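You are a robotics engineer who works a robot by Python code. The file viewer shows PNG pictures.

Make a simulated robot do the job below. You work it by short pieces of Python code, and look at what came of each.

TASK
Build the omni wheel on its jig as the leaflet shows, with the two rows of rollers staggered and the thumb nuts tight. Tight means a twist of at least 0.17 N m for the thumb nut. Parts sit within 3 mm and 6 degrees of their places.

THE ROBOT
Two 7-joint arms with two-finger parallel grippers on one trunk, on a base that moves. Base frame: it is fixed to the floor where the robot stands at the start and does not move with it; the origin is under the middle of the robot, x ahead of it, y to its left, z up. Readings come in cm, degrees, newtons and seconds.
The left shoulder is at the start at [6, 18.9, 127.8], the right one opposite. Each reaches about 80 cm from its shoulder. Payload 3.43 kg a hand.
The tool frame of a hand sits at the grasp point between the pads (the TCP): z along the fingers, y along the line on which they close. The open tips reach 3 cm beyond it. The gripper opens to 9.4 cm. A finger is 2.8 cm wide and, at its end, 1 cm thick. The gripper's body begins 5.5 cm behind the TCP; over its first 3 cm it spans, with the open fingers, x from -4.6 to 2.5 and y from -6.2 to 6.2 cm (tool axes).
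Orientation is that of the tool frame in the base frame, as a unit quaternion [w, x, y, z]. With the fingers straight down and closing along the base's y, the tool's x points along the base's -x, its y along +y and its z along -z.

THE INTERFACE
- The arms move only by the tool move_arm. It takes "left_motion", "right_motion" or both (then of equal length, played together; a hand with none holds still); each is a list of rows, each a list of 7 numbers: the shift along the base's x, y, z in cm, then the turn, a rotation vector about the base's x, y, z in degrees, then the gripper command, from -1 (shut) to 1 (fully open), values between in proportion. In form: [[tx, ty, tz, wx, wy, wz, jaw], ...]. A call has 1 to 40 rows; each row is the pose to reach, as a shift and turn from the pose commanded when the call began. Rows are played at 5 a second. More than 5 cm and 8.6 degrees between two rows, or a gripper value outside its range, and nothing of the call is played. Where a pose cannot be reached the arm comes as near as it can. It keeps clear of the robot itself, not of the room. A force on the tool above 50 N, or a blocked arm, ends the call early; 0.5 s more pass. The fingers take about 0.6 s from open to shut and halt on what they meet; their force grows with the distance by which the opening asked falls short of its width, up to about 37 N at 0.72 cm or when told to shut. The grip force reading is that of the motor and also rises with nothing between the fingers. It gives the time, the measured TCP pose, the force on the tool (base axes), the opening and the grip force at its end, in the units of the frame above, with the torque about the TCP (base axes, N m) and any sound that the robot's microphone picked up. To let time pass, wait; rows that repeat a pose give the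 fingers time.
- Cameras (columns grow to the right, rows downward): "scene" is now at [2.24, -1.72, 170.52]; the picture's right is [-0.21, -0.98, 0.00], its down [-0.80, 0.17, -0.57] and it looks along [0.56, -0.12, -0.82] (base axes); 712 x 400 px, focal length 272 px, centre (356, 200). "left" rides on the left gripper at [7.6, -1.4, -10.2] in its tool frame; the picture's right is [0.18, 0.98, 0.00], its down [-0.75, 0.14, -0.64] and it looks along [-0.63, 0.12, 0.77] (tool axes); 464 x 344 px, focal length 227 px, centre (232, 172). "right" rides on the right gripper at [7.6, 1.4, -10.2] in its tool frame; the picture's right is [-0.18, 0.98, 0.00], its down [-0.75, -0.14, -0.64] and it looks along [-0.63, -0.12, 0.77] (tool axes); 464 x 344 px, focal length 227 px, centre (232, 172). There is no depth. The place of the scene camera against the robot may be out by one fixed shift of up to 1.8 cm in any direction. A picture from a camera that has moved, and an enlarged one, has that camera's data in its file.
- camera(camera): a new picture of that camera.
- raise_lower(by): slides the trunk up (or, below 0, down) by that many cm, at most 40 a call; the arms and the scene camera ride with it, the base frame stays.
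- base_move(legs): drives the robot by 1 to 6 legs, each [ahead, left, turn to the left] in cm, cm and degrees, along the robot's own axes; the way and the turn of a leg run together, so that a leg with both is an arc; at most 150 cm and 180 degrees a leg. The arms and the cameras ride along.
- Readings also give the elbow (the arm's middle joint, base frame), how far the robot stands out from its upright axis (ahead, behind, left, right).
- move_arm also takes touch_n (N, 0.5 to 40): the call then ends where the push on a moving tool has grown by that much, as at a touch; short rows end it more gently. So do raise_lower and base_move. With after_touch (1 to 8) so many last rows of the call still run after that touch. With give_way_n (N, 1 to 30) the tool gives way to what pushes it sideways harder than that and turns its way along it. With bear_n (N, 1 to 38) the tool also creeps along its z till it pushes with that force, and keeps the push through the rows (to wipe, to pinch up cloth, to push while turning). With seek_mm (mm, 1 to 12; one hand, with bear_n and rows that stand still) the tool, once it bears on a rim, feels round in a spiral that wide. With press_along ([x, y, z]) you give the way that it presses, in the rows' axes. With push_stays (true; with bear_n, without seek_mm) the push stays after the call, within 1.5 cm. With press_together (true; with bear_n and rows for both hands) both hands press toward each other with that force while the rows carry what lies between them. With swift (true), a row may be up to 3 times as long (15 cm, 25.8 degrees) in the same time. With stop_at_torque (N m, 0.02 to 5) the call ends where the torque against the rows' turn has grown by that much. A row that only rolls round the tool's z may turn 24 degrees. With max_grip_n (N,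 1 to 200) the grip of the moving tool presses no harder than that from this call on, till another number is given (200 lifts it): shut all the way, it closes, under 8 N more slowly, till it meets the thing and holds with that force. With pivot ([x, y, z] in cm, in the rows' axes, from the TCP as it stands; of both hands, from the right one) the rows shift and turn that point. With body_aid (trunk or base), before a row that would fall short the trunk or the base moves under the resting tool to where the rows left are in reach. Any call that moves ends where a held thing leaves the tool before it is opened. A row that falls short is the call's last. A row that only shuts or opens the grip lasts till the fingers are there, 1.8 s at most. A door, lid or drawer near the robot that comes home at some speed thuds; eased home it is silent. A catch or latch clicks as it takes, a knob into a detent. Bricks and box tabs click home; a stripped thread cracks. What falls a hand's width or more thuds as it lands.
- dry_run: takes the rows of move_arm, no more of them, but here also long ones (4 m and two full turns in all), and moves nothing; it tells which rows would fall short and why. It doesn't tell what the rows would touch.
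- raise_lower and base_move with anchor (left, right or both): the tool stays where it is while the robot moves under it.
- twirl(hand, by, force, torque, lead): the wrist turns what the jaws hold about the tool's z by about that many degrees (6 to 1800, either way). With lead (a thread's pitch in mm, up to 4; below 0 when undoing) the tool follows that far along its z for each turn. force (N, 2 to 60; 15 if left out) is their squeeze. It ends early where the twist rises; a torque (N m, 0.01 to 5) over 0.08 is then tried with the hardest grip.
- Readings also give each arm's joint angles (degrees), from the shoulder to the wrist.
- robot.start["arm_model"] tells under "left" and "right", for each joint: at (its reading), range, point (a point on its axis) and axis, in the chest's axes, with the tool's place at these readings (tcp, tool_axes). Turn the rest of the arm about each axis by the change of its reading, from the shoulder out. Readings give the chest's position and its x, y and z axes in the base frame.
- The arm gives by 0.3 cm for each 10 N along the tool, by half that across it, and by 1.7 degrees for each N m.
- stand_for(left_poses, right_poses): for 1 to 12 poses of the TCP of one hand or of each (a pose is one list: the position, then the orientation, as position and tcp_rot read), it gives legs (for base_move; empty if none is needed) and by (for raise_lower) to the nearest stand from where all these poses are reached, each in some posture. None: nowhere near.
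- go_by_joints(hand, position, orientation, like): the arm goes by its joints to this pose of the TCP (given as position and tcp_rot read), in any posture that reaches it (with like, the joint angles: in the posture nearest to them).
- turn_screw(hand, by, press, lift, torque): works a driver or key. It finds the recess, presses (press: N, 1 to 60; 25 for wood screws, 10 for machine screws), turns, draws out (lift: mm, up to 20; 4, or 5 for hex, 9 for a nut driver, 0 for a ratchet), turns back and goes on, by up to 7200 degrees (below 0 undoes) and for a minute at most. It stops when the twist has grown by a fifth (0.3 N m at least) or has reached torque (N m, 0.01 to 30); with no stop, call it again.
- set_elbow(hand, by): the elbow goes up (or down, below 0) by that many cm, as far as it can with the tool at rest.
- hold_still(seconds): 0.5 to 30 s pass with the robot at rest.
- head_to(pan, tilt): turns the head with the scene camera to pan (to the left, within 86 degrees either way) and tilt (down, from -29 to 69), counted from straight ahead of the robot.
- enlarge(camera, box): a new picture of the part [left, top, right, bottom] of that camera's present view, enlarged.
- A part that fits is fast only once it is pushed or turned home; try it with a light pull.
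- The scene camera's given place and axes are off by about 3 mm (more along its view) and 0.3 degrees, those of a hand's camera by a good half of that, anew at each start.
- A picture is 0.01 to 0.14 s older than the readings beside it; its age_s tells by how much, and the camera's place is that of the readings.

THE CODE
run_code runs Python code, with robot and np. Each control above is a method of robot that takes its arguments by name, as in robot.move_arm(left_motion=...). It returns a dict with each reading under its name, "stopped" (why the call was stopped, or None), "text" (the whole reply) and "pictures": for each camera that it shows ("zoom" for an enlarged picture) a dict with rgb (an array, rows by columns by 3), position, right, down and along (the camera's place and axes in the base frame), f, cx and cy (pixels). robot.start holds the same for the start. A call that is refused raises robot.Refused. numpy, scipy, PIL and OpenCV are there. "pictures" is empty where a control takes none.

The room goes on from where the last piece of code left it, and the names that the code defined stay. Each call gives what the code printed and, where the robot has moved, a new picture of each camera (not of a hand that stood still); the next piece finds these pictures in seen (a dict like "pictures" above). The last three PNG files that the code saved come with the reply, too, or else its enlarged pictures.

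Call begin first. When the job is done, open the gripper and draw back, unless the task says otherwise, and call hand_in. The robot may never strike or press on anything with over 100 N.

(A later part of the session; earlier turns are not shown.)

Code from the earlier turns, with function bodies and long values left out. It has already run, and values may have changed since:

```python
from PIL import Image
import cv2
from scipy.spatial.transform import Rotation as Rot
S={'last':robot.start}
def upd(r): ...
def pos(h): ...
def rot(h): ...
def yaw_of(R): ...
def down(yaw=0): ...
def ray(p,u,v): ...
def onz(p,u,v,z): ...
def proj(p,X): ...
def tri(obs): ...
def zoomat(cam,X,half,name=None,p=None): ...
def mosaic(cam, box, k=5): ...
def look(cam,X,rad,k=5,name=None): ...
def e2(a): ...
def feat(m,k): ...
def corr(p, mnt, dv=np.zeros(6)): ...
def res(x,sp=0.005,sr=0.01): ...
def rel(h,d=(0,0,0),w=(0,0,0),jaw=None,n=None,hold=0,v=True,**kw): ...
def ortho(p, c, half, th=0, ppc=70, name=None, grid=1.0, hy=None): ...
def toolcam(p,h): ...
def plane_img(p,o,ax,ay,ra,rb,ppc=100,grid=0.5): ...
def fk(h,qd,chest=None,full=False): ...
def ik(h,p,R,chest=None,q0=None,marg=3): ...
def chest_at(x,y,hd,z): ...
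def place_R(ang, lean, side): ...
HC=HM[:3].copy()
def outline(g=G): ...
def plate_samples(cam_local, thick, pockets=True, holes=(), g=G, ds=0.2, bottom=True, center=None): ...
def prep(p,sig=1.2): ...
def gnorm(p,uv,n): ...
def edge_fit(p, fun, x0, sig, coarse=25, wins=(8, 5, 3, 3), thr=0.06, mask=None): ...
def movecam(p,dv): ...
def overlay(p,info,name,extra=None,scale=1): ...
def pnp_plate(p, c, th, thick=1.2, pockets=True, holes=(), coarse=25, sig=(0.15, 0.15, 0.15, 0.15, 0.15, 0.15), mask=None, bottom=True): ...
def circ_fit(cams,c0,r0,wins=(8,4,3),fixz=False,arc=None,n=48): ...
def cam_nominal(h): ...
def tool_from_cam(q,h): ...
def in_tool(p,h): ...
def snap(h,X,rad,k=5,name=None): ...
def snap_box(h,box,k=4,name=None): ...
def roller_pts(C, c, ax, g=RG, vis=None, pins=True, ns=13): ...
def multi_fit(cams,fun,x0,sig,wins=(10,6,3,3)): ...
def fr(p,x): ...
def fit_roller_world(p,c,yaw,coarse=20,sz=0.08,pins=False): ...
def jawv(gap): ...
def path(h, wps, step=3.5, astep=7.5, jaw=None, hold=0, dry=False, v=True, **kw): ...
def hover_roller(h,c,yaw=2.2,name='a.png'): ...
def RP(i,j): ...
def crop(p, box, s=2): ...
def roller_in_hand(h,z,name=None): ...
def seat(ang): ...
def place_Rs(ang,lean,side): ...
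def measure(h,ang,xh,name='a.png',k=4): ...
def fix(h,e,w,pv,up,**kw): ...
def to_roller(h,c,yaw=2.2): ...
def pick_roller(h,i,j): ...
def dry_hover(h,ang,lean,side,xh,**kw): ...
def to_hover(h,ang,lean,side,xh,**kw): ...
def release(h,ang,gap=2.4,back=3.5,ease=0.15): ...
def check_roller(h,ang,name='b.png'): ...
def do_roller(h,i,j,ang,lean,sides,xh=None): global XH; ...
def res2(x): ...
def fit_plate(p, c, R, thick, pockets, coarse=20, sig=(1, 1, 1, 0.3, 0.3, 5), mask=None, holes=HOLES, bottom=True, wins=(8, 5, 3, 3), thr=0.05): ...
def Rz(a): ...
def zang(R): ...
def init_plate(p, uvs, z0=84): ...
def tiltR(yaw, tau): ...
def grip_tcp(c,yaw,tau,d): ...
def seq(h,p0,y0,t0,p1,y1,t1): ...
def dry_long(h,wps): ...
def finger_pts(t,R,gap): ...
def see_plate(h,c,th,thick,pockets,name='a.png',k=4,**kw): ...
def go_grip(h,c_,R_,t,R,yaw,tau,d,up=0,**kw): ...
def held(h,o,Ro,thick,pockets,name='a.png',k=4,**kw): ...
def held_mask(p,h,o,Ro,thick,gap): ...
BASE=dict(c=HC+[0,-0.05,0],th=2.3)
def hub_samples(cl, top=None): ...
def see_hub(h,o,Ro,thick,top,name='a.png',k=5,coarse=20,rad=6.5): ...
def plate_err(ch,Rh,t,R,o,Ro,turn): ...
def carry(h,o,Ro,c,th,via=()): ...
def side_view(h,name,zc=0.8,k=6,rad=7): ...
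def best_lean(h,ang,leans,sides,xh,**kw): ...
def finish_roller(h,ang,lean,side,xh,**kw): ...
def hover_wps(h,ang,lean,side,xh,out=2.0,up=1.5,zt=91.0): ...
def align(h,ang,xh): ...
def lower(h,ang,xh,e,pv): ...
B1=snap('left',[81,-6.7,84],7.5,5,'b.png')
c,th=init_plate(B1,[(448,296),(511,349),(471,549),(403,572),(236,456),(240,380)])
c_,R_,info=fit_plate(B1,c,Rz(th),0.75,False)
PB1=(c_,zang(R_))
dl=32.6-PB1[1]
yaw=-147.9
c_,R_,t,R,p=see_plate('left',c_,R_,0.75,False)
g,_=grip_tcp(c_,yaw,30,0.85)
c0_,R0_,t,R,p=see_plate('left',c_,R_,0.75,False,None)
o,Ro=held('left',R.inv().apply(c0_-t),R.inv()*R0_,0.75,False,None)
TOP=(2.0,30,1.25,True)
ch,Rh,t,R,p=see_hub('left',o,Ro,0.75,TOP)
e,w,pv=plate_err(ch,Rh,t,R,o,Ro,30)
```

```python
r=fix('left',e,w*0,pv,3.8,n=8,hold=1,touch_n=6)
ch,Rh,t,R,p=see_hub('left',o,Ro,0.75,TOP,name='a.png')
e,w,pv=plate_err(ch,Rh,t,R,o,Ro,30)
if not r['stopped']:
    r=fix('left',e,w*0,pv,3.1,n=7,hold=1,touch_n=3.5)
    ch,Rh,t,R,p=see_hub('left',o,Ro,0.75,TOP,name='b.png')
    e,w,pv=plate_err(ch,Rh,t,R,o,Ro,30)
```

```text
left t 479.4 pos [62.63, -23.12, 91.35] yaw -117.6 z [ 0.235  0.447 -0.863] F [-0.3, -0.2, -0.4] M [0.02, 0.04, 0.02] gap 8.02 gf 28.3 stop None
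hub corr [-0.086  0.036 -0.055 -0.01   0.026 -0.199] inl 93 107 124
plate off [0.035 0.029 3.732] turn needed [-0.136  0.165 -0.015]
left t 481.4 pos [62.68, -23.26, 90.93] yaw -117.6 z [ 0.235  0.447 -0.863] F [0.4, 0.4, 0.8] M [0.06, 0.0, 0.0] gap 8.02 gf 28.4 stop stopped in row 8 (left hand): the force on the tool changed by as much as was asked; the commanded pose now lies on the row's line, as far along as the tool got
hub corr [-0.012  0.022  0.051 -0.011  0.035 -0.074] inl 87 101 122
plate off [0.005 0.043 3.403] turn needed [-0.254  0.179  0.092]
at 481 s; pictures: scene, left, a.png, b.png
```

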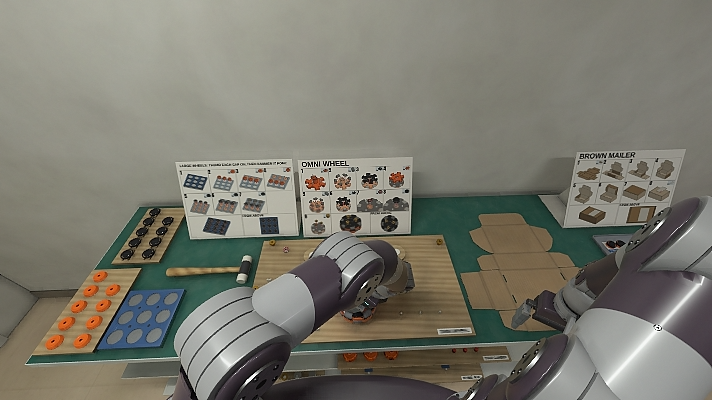

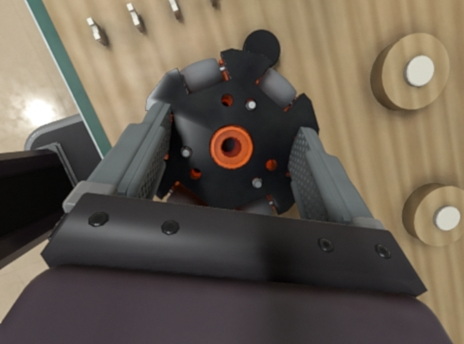

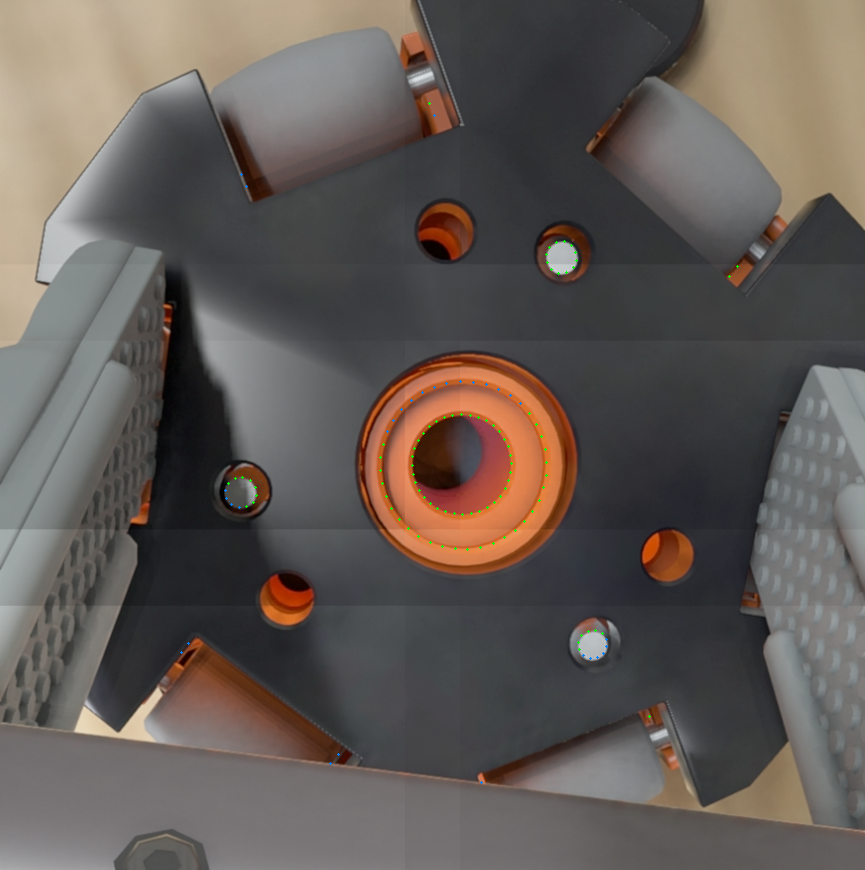

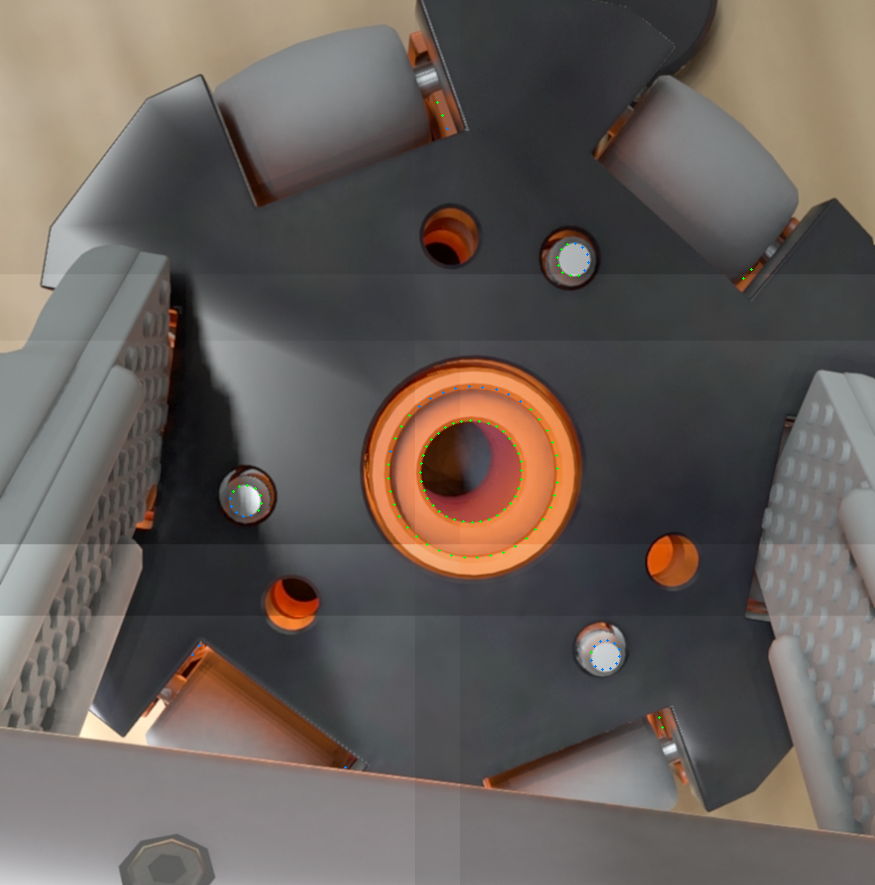

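```python
rel('left',[0,0,0.08],n=1,hold=1,v=False)
rel('left',jaw=jawv(8.6),hold=4)
rel('left',[0,0,4.5],n=5,hold=1)
rel('left',jaw=1.0,hold=2,v=False)
p=snap('left',BASE['c']+[0,0,2.75],7,5)
c_,R_,info=fit_plate(p,BASE['c']+[0,0,2.75],Rz(32.5),0.75,False);print(c_,zang(R_),R_.apply([0,0,1]),info['inl'])
xb,m=circ_fit([p],c_+[0,0,0.12],0.7,wins=(5,3));print('bore',xb,m)
q=dict(p);q['rgb']=(255*(p['rgb']/255)**0.75).astype(np.uint8);overlay(q,info,'a.png')
CAPV=[snap('left',[69,-16,82],2.6,6,'b.png')]
```

```text
left t 483.3 pos [62.66, -23.26, 90.96] yaw -117.4 z [ 0.232  0.448 -0.864] F [0.2, -0.4, -0.1] M [-0.03, -0.01, 0.02] gap 8.64 gf 0.1 stop None
left t 484.7 pos [62.68, -23.21, 95.51] yaw -117.6 z [ 0.235  0.447 -0.863] F [0.1, 0.0, -1.4] M [-0.02, 0.01, 0.0] gap 8.64 gf 0.2 stop None
[ 62.925 -22.496  88.019] 32.74167857355606 [0.002 0.003 1.   ] 354
bore [ 62.945 -22.475  88.139   0.689] 0.13735617208963075
at 486 s; pictures: scene, left, a.png, b.png
```

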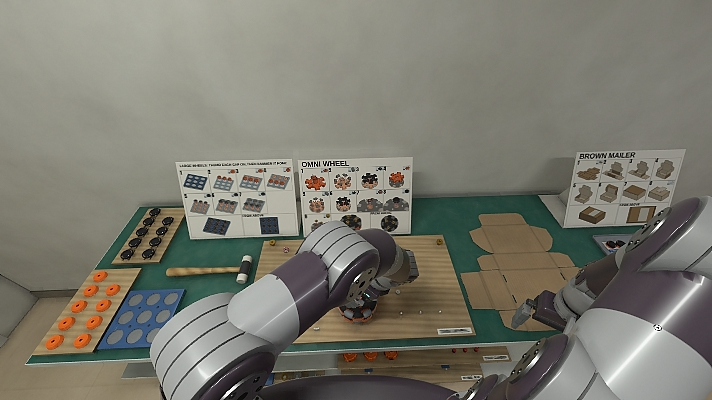

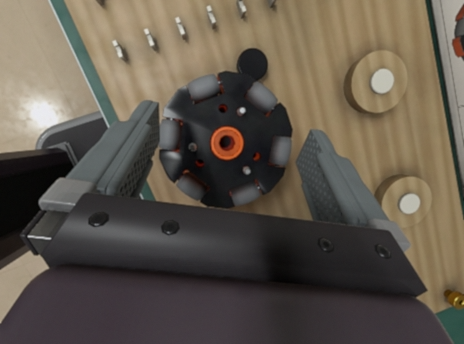

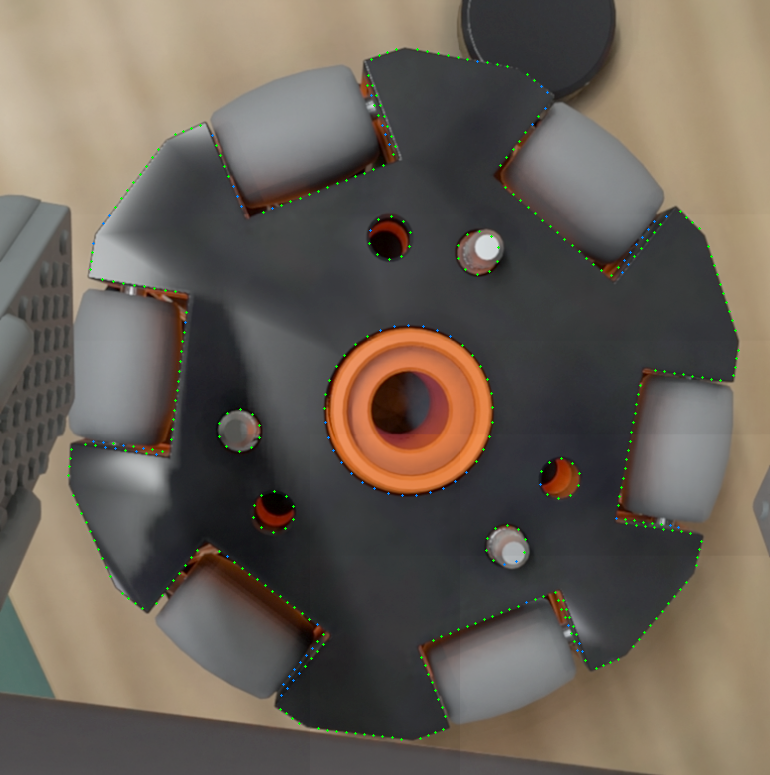

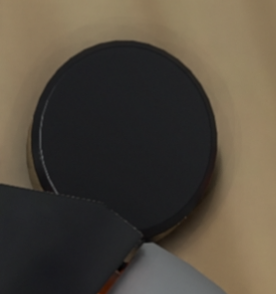

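```python
path('left',seq('left',pos('left'),-117.5,30,[66,-5,98],-60,0)+seq('left',[66,-5,98],-60,0,[72,2,96],0,0)+[([82,4.5,91],tiltR(0,-8))],hold=2)
BR=[snap('left',[85.5,6,82],6,5,'b.png')]
yw=92;R=tiltR(yw,-42);tip=BASE['c']+11*e2(yw+180)+[0,0,2];tc=tip-R.apply([0,0,3])
w=seq('right',pos('right'),-30,0,[60,-50,101],yw,0)+seq('right',[60,-50,101],yw,0,tc+[0,-3,5],yw,-42)+[(tc,R)]
path('right',w,hold=2)
p=side_view('right','a.png')
```

```text
left t 491.0 pos [82.24, 4.88, 90.96] yaw 0.1 z [ 0.138  0.002 -0.99 ] F [0.0, 1.5, 0.1] M [-0.01, -0.02, 0.02] gap 9.39 gf 0.0 stop None
right t 497.0 pos [63.4, -35.37, 89.24] yaw 92.1 z [-0.024  0.669 -0.743] F [-0.3, -0.2, 0.3] M [-0.05, 0.0, 0.0] gap 9.38 gf 0.0 stop None
at 497 s; pictures: scene, right, left, b.png, a.png
```

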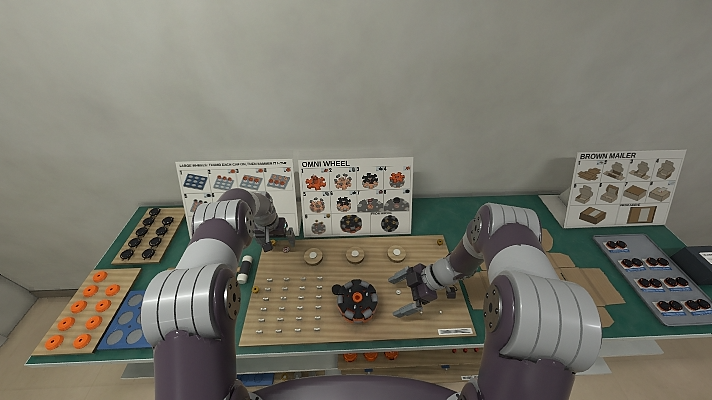

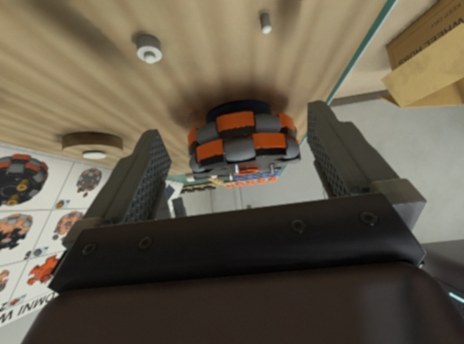

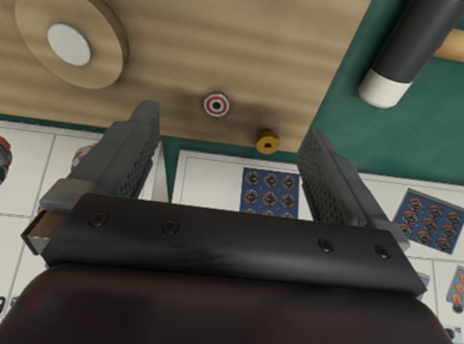

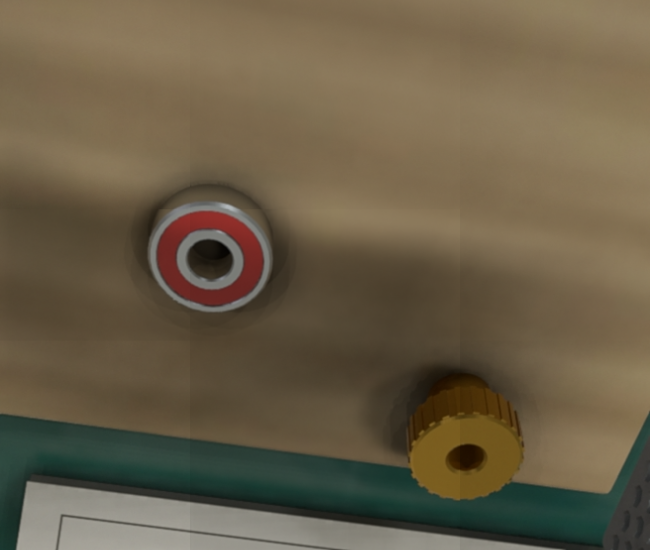

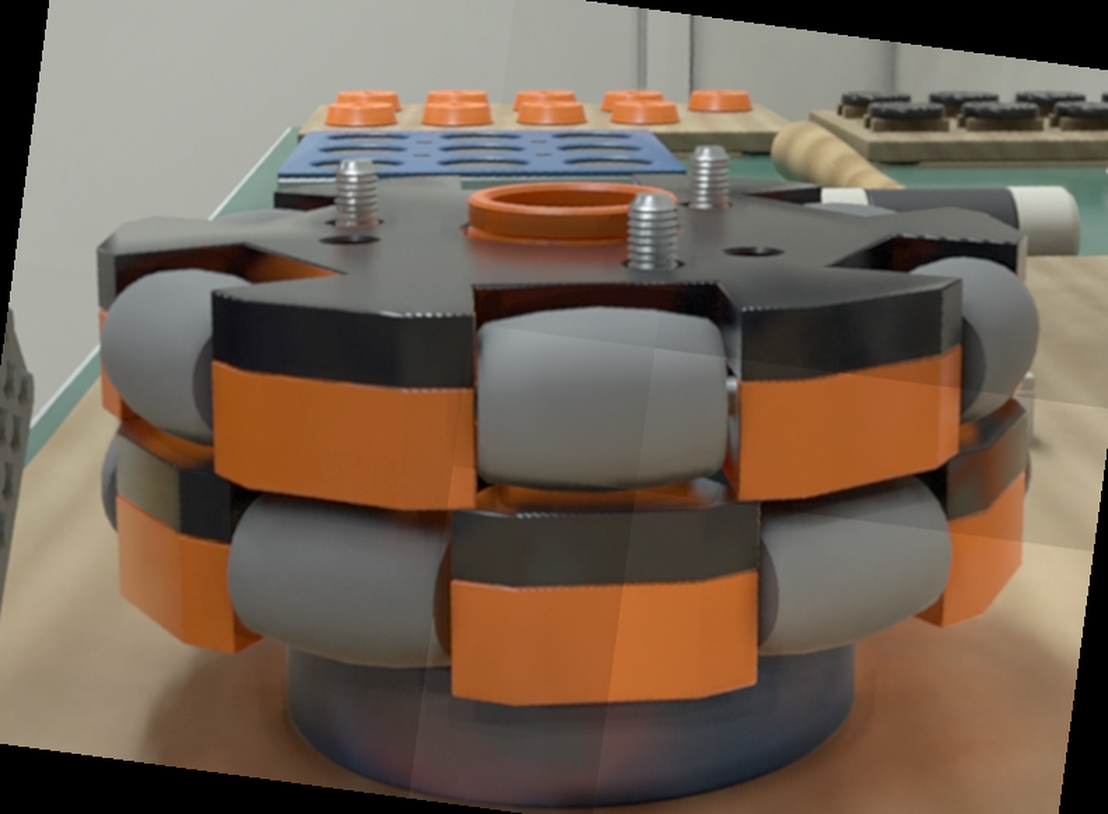

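```python
path('right',[(pos('right')+[0,-9,5],None)],v=False)
path('left',[([82,12,90.5],tiltR(-35,-8))],hold=3);BR.append(snap('left',[85.5,6,82],5.5,5,'a.png'))
path('left',[([82,1,90.5],tiltR(30,-10))],hold=3);BR.append(snap('left',[85.5,6,82],5.5,5,'b.png'))
```

```text
left t 500.4 pos [81.97, 11.98, 90.37] yaw -35.1 z [ 0.114 -0.084 -0.99 ] F [1.0, 0.7, 0.2] M [0.04, 0.0, 0.0] gap 9.39 gf 0.0 stop None
left t 502.9 pos [82.1, 0.82, 90.45] yaw 29.8 z [ 0.142  0.087 -0.986] F [0.7, -0.2, 0.2] M [0.06, -0.03, 0.01] gap 9.39 gf 0.1 stop None
at 503 s; pictures: scene, right, left, a.png, b.png
```

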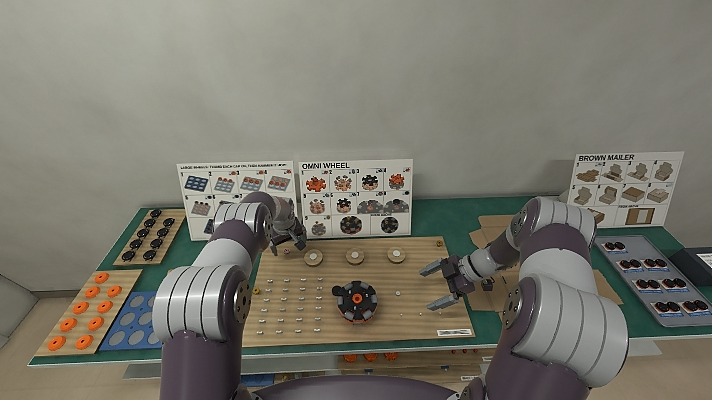

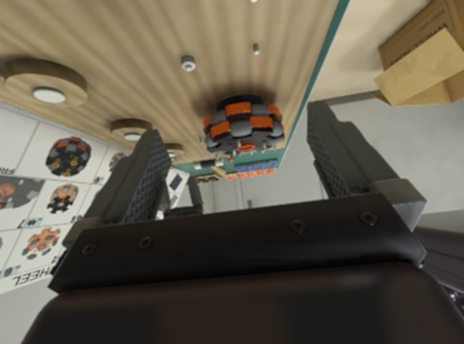

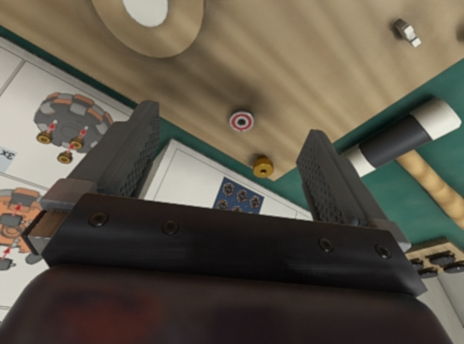

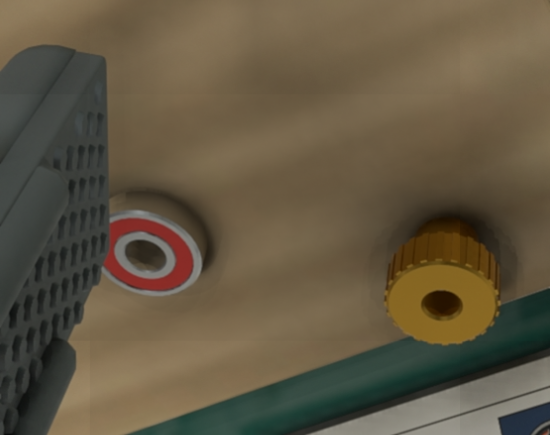

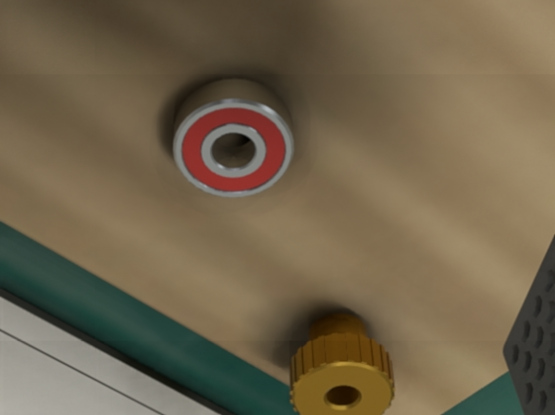

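```python
cb,err=tri([(BR[0],210,260),(BR[1],145,255),(BR[2],234,151)]);print('bearing',cb,err)
cn,err=tri([(BR[0],466,458),(BR[1],442,305),(BR[2],343,397)]);print('nut',cn,err)
print('board corner',onz(BR[0],610,493,81.3))
for p,uv in zip(BR,[(210,260),(145,255),(234,151)]):
    c=onz(p,*uv,cb[2]);print([ (np.round(circ_fit([p],c,r_,wins=(5,3),fixz=True)[0],3)) for r_ in(0.6,0.93,1.1)])
for p,uv in zip(BR,[(466,458),(442,305),(343,397)]):
    c=onz(p,*uv,cn[2]);print([ (np.round(circ_fit([p],c,r_,wins=(5,3),fixz=True)[0],3)) for r_ in(0.37,1.05)])
def ring(c,r_,n=40): return np.array([np.array(c)+r_*e2(a) for a in np.linspace(0,360,n,endpoint=False)])
def draw(p,pts,name,box=None,s=2,gam=0.75):
    im=cv2.resize((255*(p['rgb']/255)**gam).astype(np.uint8),None,fx=s,fy=s,interpolation=cv2.INTER_CUBIC)
    for uv in proj(p,pts)*s: cv2.circle(im,(int(uv[0]),int(uv[1])),1,(0,255,0),-1)
    Image.fromarray(im).save(name)
c1=onz(BR[0],210,260,cb[2]);c2=onz(BR[0],466,458,cn[2])
draw(BR[0],np.vstack([ring(c1,1.1),ring(c1-[0,0,.7],1.1),ring(c2,1.05),ring(c2-[0,0,1.0],1.05),ring(c2-[0,0,2.0],0.6)]),'a.png')
```

```text
bearing [84.244  3.566 82.243] [array([ 0.5, -2.7]), array([0.6, 1.5]), array([-0.3,  0.5])]
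nut [86.753  8.942 83.462] [array([ 1.6, -0.1]), array([-0.1,  1.4]), array([-0.3, -1.3])]
board corner [88.851 13.05  81.3  ]
[array([84.303,  3.565, 82.243,  0.594]), array([84.304,  3.565, 82.243,  0.945]), array([84.272,  3.566, 82.243,  1.09 ])]
[array([84.229,  3.562, 82.243,  0.599]), array([84.236,  3.57 , 82.243,  0.939]), array([84.179,  3.647, 82.243,  1.064])]
[array([84.248,  3.568, 82.243,  0.598]), array([84.244,  3.564, 82.243,  0.95 ]), array([84.219,  3.532, 82.243,  1.098])]
[array([86.749,  8.91 , 83.462,  0.337]), array([86.763,  8.918, 83.462,  1.08 ])]
[array([86.684,  8.981, 83.462,  0.344]), array([86.747,  8.951, 83.462,  1.025])]
[array([86.743,  8.941, 83.462,  0.333]), array([86.755,  8.938, 83.462,  1.089])]
at 503 s; pictures: a.png
```

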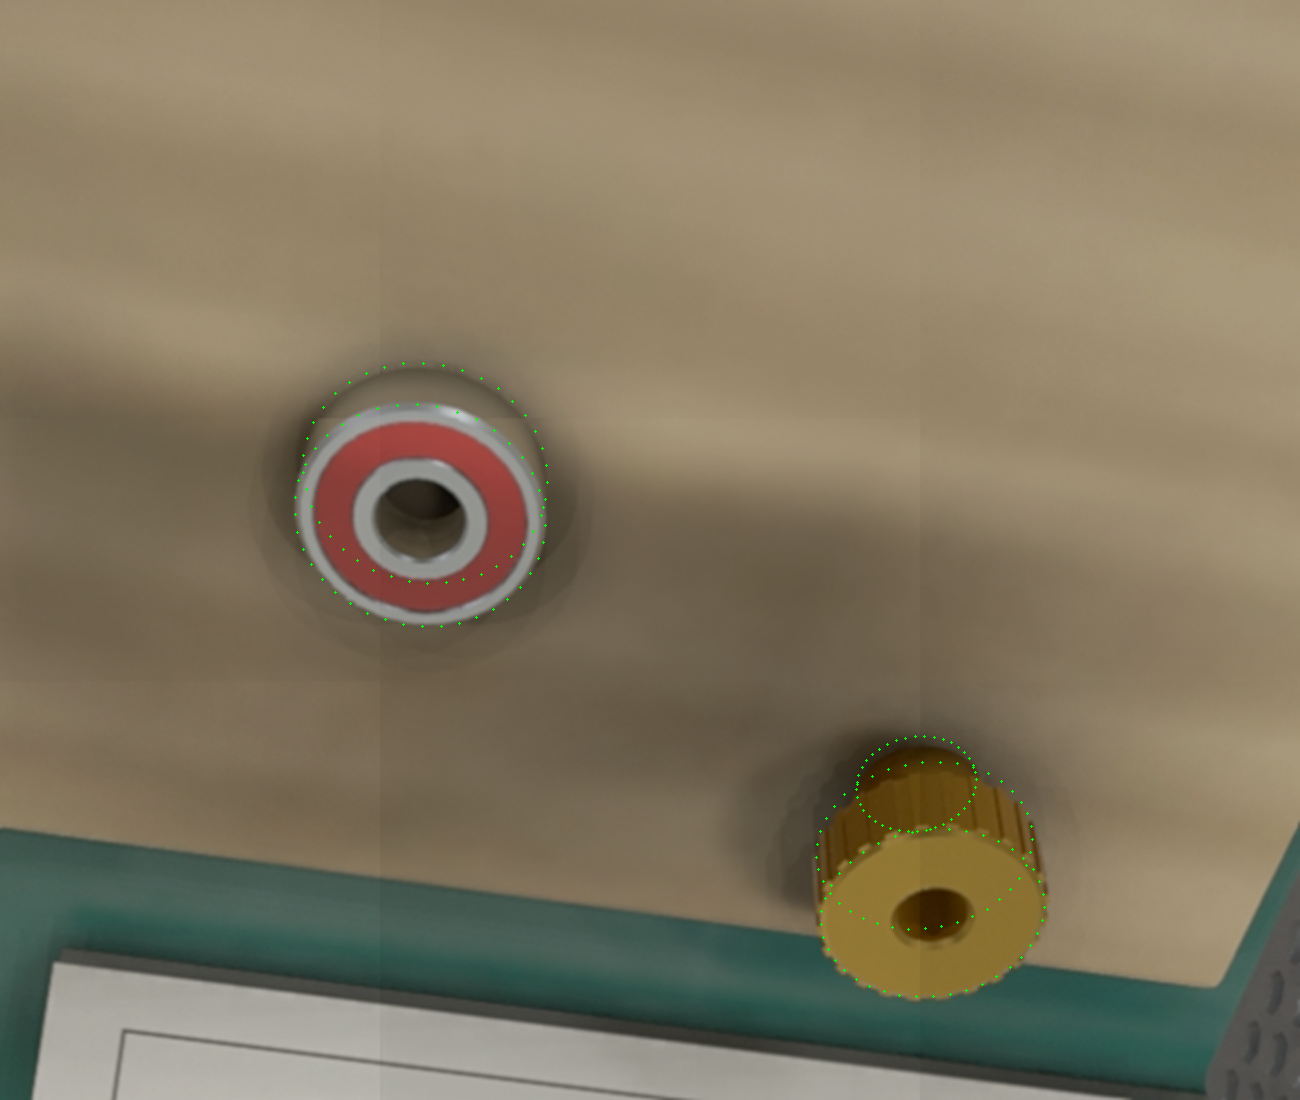

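```python
def fit_round(p,c,circles,R=None,sig=(1,1,.15,.01,.01),coarse=30,wins=(6,4,3),mask=None,thr=0.05):
    R=R or Rot.identity();Pp=[];Tt=[]
    for cc in circles:
        r_,dz=cc[:2];n=int(max(16,r_*45))
        A=np.linspace(0,360,n,endpoint=False)
        if len(cc)>2:   # only the arc that faces the camera (or faces away)
            d=R.inv().apply(np.array(p['position'])-c);a0=np.degrees(np.arctan2(d[1],d[0]));A=a0+np.linspace(cc[2][0],cc[2][1],max(8,int(n*(cc[2][1]-cc[2][0])/360)))
        for a in A: Pp.append(r_*e2(a)+[0,0,dz]);Tt.append(e2(a+90))
    Pp=np.array(Pp);Tt=np.array(Tt)
    def fun(x):
        Rx=R*Rot.from_rotvec([x[3],x[4],0],degrees=True);X=Rx.apply(Pp)+c+x[:3];return proj(p,X),proj(p,X+0.02*Rx.apply(Tt))
    x,info=edge_fit(p,fun,np.zeros(5),sig,coarse,wins=wins,mask=mask,thr=thr)
    return c+x[:3],R*Rot.from_rotvec([x[3],x[4],0],degrees=True),info
BRG=[(0.598,0),(0.945,0)]
def see_round(h,c,circles,name=None,rad=2.2,**kw):
    p=snap(h,np.array(c)-[0,0,.4],rad,6);c_,_,info=fit_round(p,np.array(c,float),circles,**kw);t,R=tool_from_cam(p,h)
    print('round',c_,'inl',info['inl'],info['N'],'in tool',R.inv().apply(c_-t))
    if name: q=dict(p);q['rgb']=(255*(p['rgb']/255)**0.75).astype(np.uint8);overlay(q,info,name);im=Image.open(name);im.resize((im.width*2,im.height*2),Image.LANCZOS).save(name)
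    return c_,t,R,p
def tip_to(c,t,R,depth): return np.array(c)-[0,0,depth]-(t+R.apply([0,0,3]))
Rg=tiltR(17.5,-6)
path('left',[(cb+[0,0,4]-Rg.apply([0,0,3]),Rg),(cb+[0,0,1.5]-Rg.apply([0,0,3]),Rg)],jaw=jawv(3.4),hold=3)
c_,t,R,p=see_round('left',cb,BRG)
rel('left',tip_to(c_,t,R,0.48),n=4,hold=3,touch_n=4)
c_,t,R,p=see_round('left',cb,BRG,'a.png');print(tip_to(c_,t,R,0.48))
```

```text
left t 504.8 pos [83.86, 3.6, 86.73] yaw 18.0 z [ 0.102  0.032 -0.994] F [0.8, -0.1, 0.2] M [-0.03, 0.01, 0.0] gap 3.4 gf 0.1 stop None
round [83.967  3.48  82.235] inl 7 68 in tool [ 0.432 -0.194  4.372]
left t 506.3 pos [83.64, 3.23, 84.84] yaw 18.0 z [ 0.102  0.032 -0.994] F [-0.4, 0.1, -0.2] M [-0.03, 0.0, 0.0] gap 3.4 gf 0.1 stop None
round [84.445  4.077 82.252] inl 9 68 in tool [-0.644  0.573  2.832]
[ 0.416  0.736 -0.244]
at 506 s; pictures: scene, left, a.png
```

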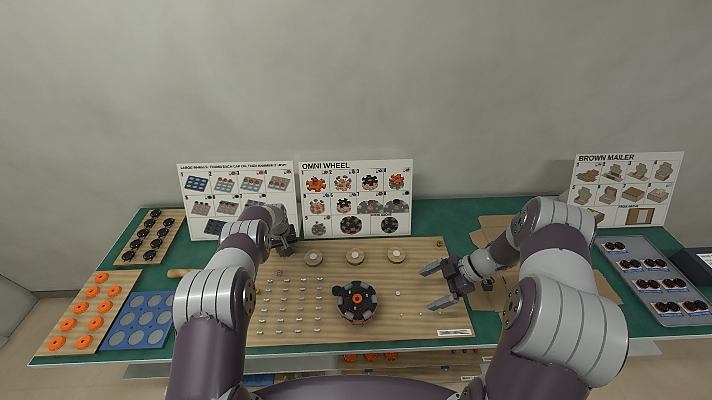

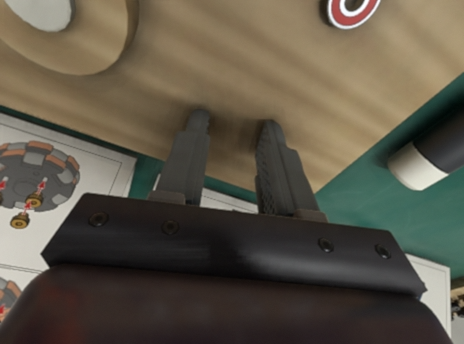

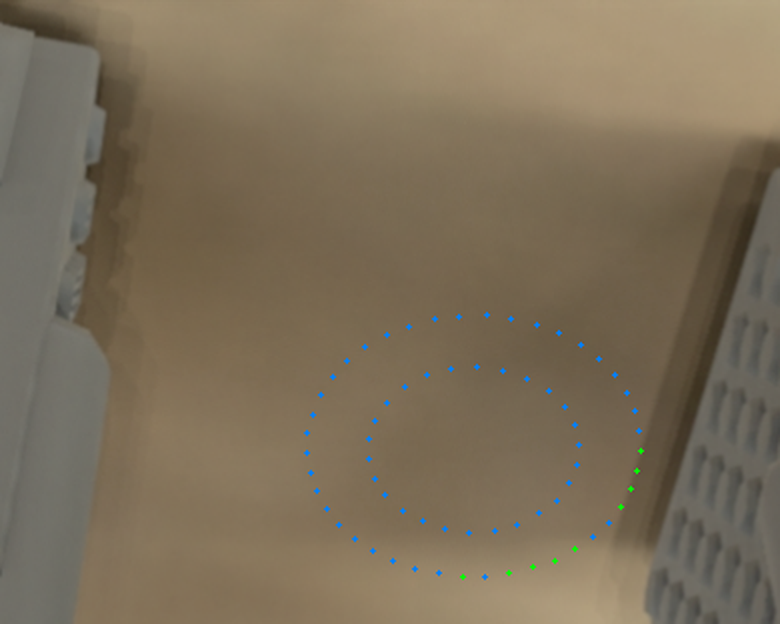

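```python
print(onz(seen['left'],352,8,82.24))
print(S['last']['text'][-400:])
rel('left',[0,0,7],hold=1)
path('left',[([76,6,95],tiltR(5,0))],jaw=1.0,hold=2)
p=snap_box('left',[100,0,400,210],3,'a.png')
z=zoomat('scene',[78,2,82],60,'b.png')
```

```text
[75.44   4.637 82.24 ]
77.0, 46.2, 54.7, -157.3]
right_elbow: [51.98, -52.38, 133.83]
left joints allow a turn about the tool's z of: [180.0, -160.0]
trunk travel left (down, up): [-79.5, 19.5]
robot x, y, heading: [23.42, -21.09, -0.2]
stands out: [64.7, 25.2, 30.5, 42.0]
chest position: [23.4, -21.68, 122.08]
chest axes: [[1.0, -0.005, -0.0023], [0.005, 1.0, 0.0003], [0.0023, -0.0003, 1.0]]
head pan, tilt: [0.0, 45.0]
left t 507.3 pos [83.51, 3.46, 91.93] yaw 18.0 z [ 0.102  0.032 -0.994] F [-0.3, -0.4, 0.0] M [0.0, 0.04, -0.04] gap 3.4 gf 0.1 stop None
left t 508.8 pos [75.91, 5.75, 95.06] yaw 4.8 z [-0.004 -0.    -1.   ] F [0.0, 0.5, 0.2] M [-0.03, -0.03, 0.03] gap 9.42 gf 0.1 stop None
at 509 s; pictures: scene, left, a.png, b.png
```

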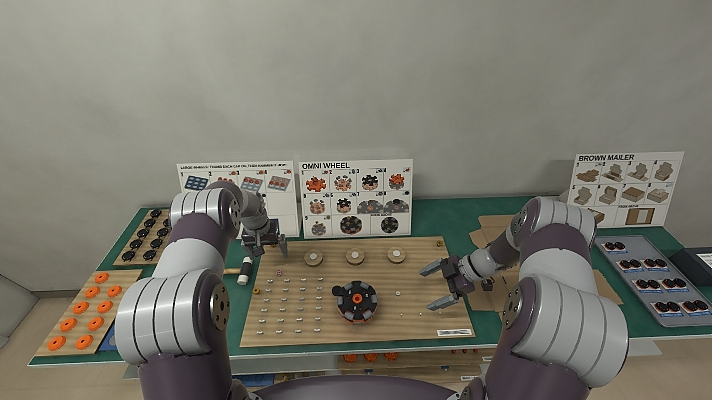

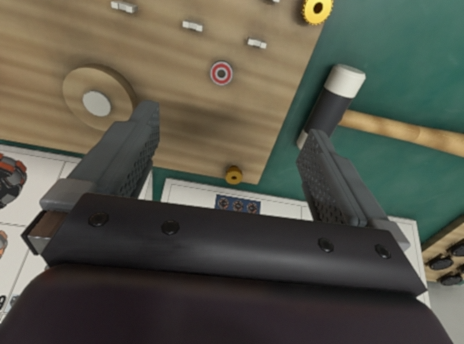

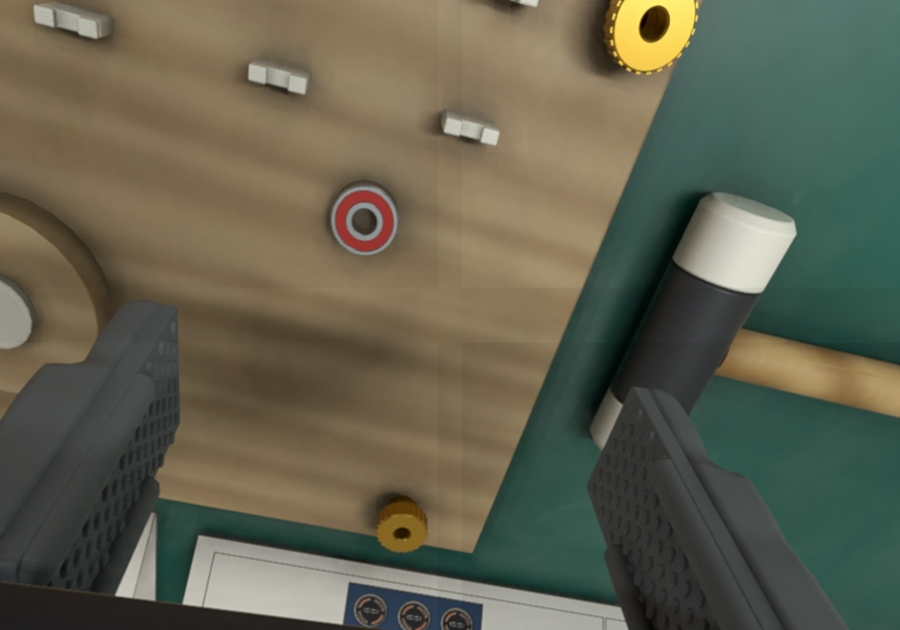

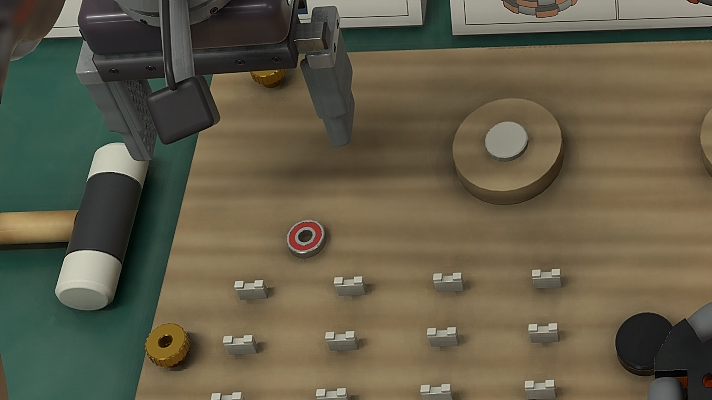

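```python
cb=onz(p,364,220,82.24);print(cb)
Rg=down(17.5)
path('left',[(cb+[0,0,4]-Rg.apply([0,0,3]),Rg),(cb+[0,0,1.5]-Rg.apply([0,0,3]),Rg)],jaw=jawv(3.4),hold=3)
def see_round(h,c,circles,name=None,rad=2.2,minfrac=0.5,**kw):
    p=snap(h,np.array(c)-[0,0,.4],rad,6);c_,_,info=fit_round(p,np.array(c,float),circles,**kw);t,R=tool_from_cam(p,h)
    print('round',c_,'inl',info['inl'],info['N'],'in tool',R.inv().apply(c_-t))
    bad=info['inl']<minfrac*info['N']
    if name or bad:
        name=name or 'a.png';q=dict(p);q['rgb']=(255*(p['rgb']/255)**0.75).astype(np.uint8);overlay(q,info,name);im=Image.open(name);im.resize((im.width*2,im.height*2),Image.LANCZOS).save(name)
    assert not bad,'poor fit'
    return c_,t,R,p
c_,t,R,p=see_round('left',cb,BRG)
rel('left',tip_to(c_,t,R,0.48),n=4,hold=3,touch_n=4)
c_,t,R,p=see_round('left',cb,BRG,'a.png');print(tip_to(c_,t,R,0.48))
```

```text
[75.326  4.39  82.24 ]
left t 510.5 pos [75.39, 4.31, 86.66] yaw 17.5 z [ 0.012  0.002 -1.   ] F [0.5, -0.5, -0.2] M [0.02, 0.01, -0.01] gap 3.4 gf 0.2 stop None
round [75.217  4.428 82.341] inl 68 68 in tool [0.159 0.049 4.38 ]
left t 512.0 pos [75.27, 4.38, 84.79] yaw 17.5 z [ 0.01   0.002 -1.   ] F [-0.1, 0.9, -0.4] M [0.02, 0.01, 0.01] gap 3.4 gf 0.1 stop None
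round [75.259  4.311 82.407] inl 68 68 in tool [ 0.097 -0.048  2.427]
[-0.083 -0.078  0.092]
at 512 s; pictures: scene, left, a.png
```

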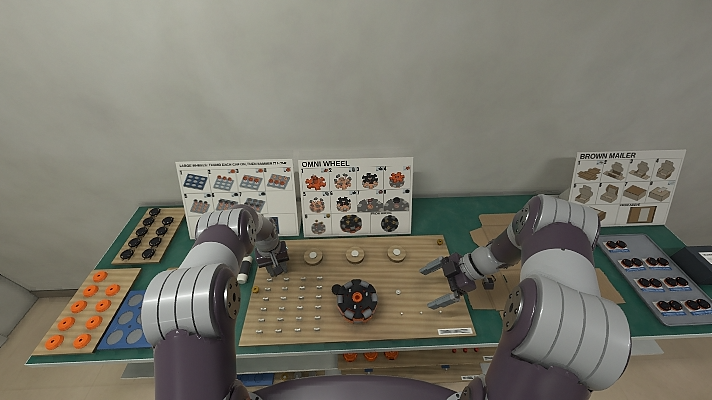

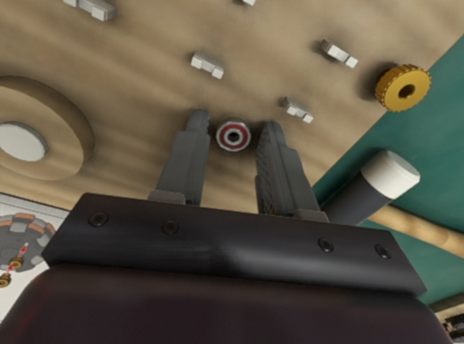

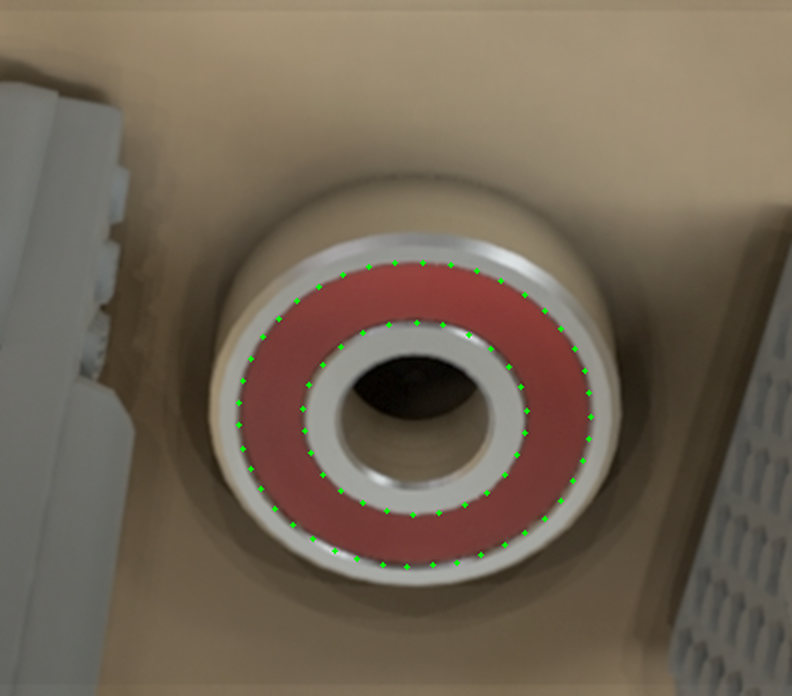

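```python
rel('left',jaw=-1,hold=4,max_grip_n=15)
rel('left',[0,0,1],n=2,v=False);rel('left',[0,0,9],hold=2)
def round_in_hand(h,o,circles,name=None,Ro=None,sz=0.05,st=1.0,**kw):
    p=look(h,pos(h)+rot(h).apply(o)-[0,0,.4],2.2,6);q=in_tool(p,h);Ro=Ro or rot(h).inv()
    o2,Ro2,info=fit_round(q,np.array(o,float),circles,Ro,sig=(.4,.2,sz,st,st),**kw)
    print('in hand',o2,'axis',(rot(h)*Ro2).apply([0,0,1]),'inl',info['inl'],info['N'])
    if name: q['rgb']=(255*(p['rgb']/255)**0.75).astype(np.uint8);overlay(q,info,name)
    return o2,Ro2
BRG=[(0.6,0),(0.95,0)]
o,Ro=round_in_hand('left',[0.05,0,2.5],BRG,'c.png')
TOP=(2.83,30,0.75,False)
boss=BASE['c']+[0,0,3.21]
path('left',[(boss+[0,0,3.5]-Rg.apply(o),Rg),(boss+[0,0,1.7]-Rg.apply(o),Rg)],hold=3)
ch,Rh,t,R,p=see_hub('left',None,None,0.75,TOP,'a.png')
print('bearing top rel. hub',t+R.apply(o)-ch)
path('right',[(pos('right')+[0,8,-4.5],None)],hold=2)
ps=side_view('right','b.png')
```

```text
left t 514.0 pos [75.27, 4.37, 84.81] yaw 17.6 z [ 0.005  0.005 -1.   ] F [-0.4, -0.5, -0.5] M [0.01, 0.04, -0.02] gap 2.08 gf 14.4 stop None
left t 516.0 pos [75.39, 4.62, 94.84] yaw 17.6 z [ 0.005  0.005 -1.   ] F [0.3, 0.3, -0.5] M [0.02, 0.03, 0.03] gap 2.08 gf 14.0 stop None
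in hand [ 0.031 -0.01   2.513] axis [-0.007 -0.007  1.   ] inl 64 69
left t 519.3 pos [62.77, -22.54, 92.6] yaw 17.5 z [-0.003 -0.007 -1.   ] F [-0.3, 0.1, 0.5] M [0.01, -0.01, 0.03] gap 2.08 gf 14.2 stop None
hub corr [ 0.015 -0.081  0.139  0.042  0.063  0.283] inl 210 246 308
bearing top rel. hub [-0.199 -0.06   4.872]
right t 521.1 pos [63.23, -36.45, 89.95] yaw 91.9 z [-0.022  0.67  -0.742] F [-0.6, -0.5, -0.2] M [0.02, 0.0, -0.02] gap 9.38 gf 0.1 stop None
at 521 s; pictures: scene, right, left, c.png, a.png, b.png
```

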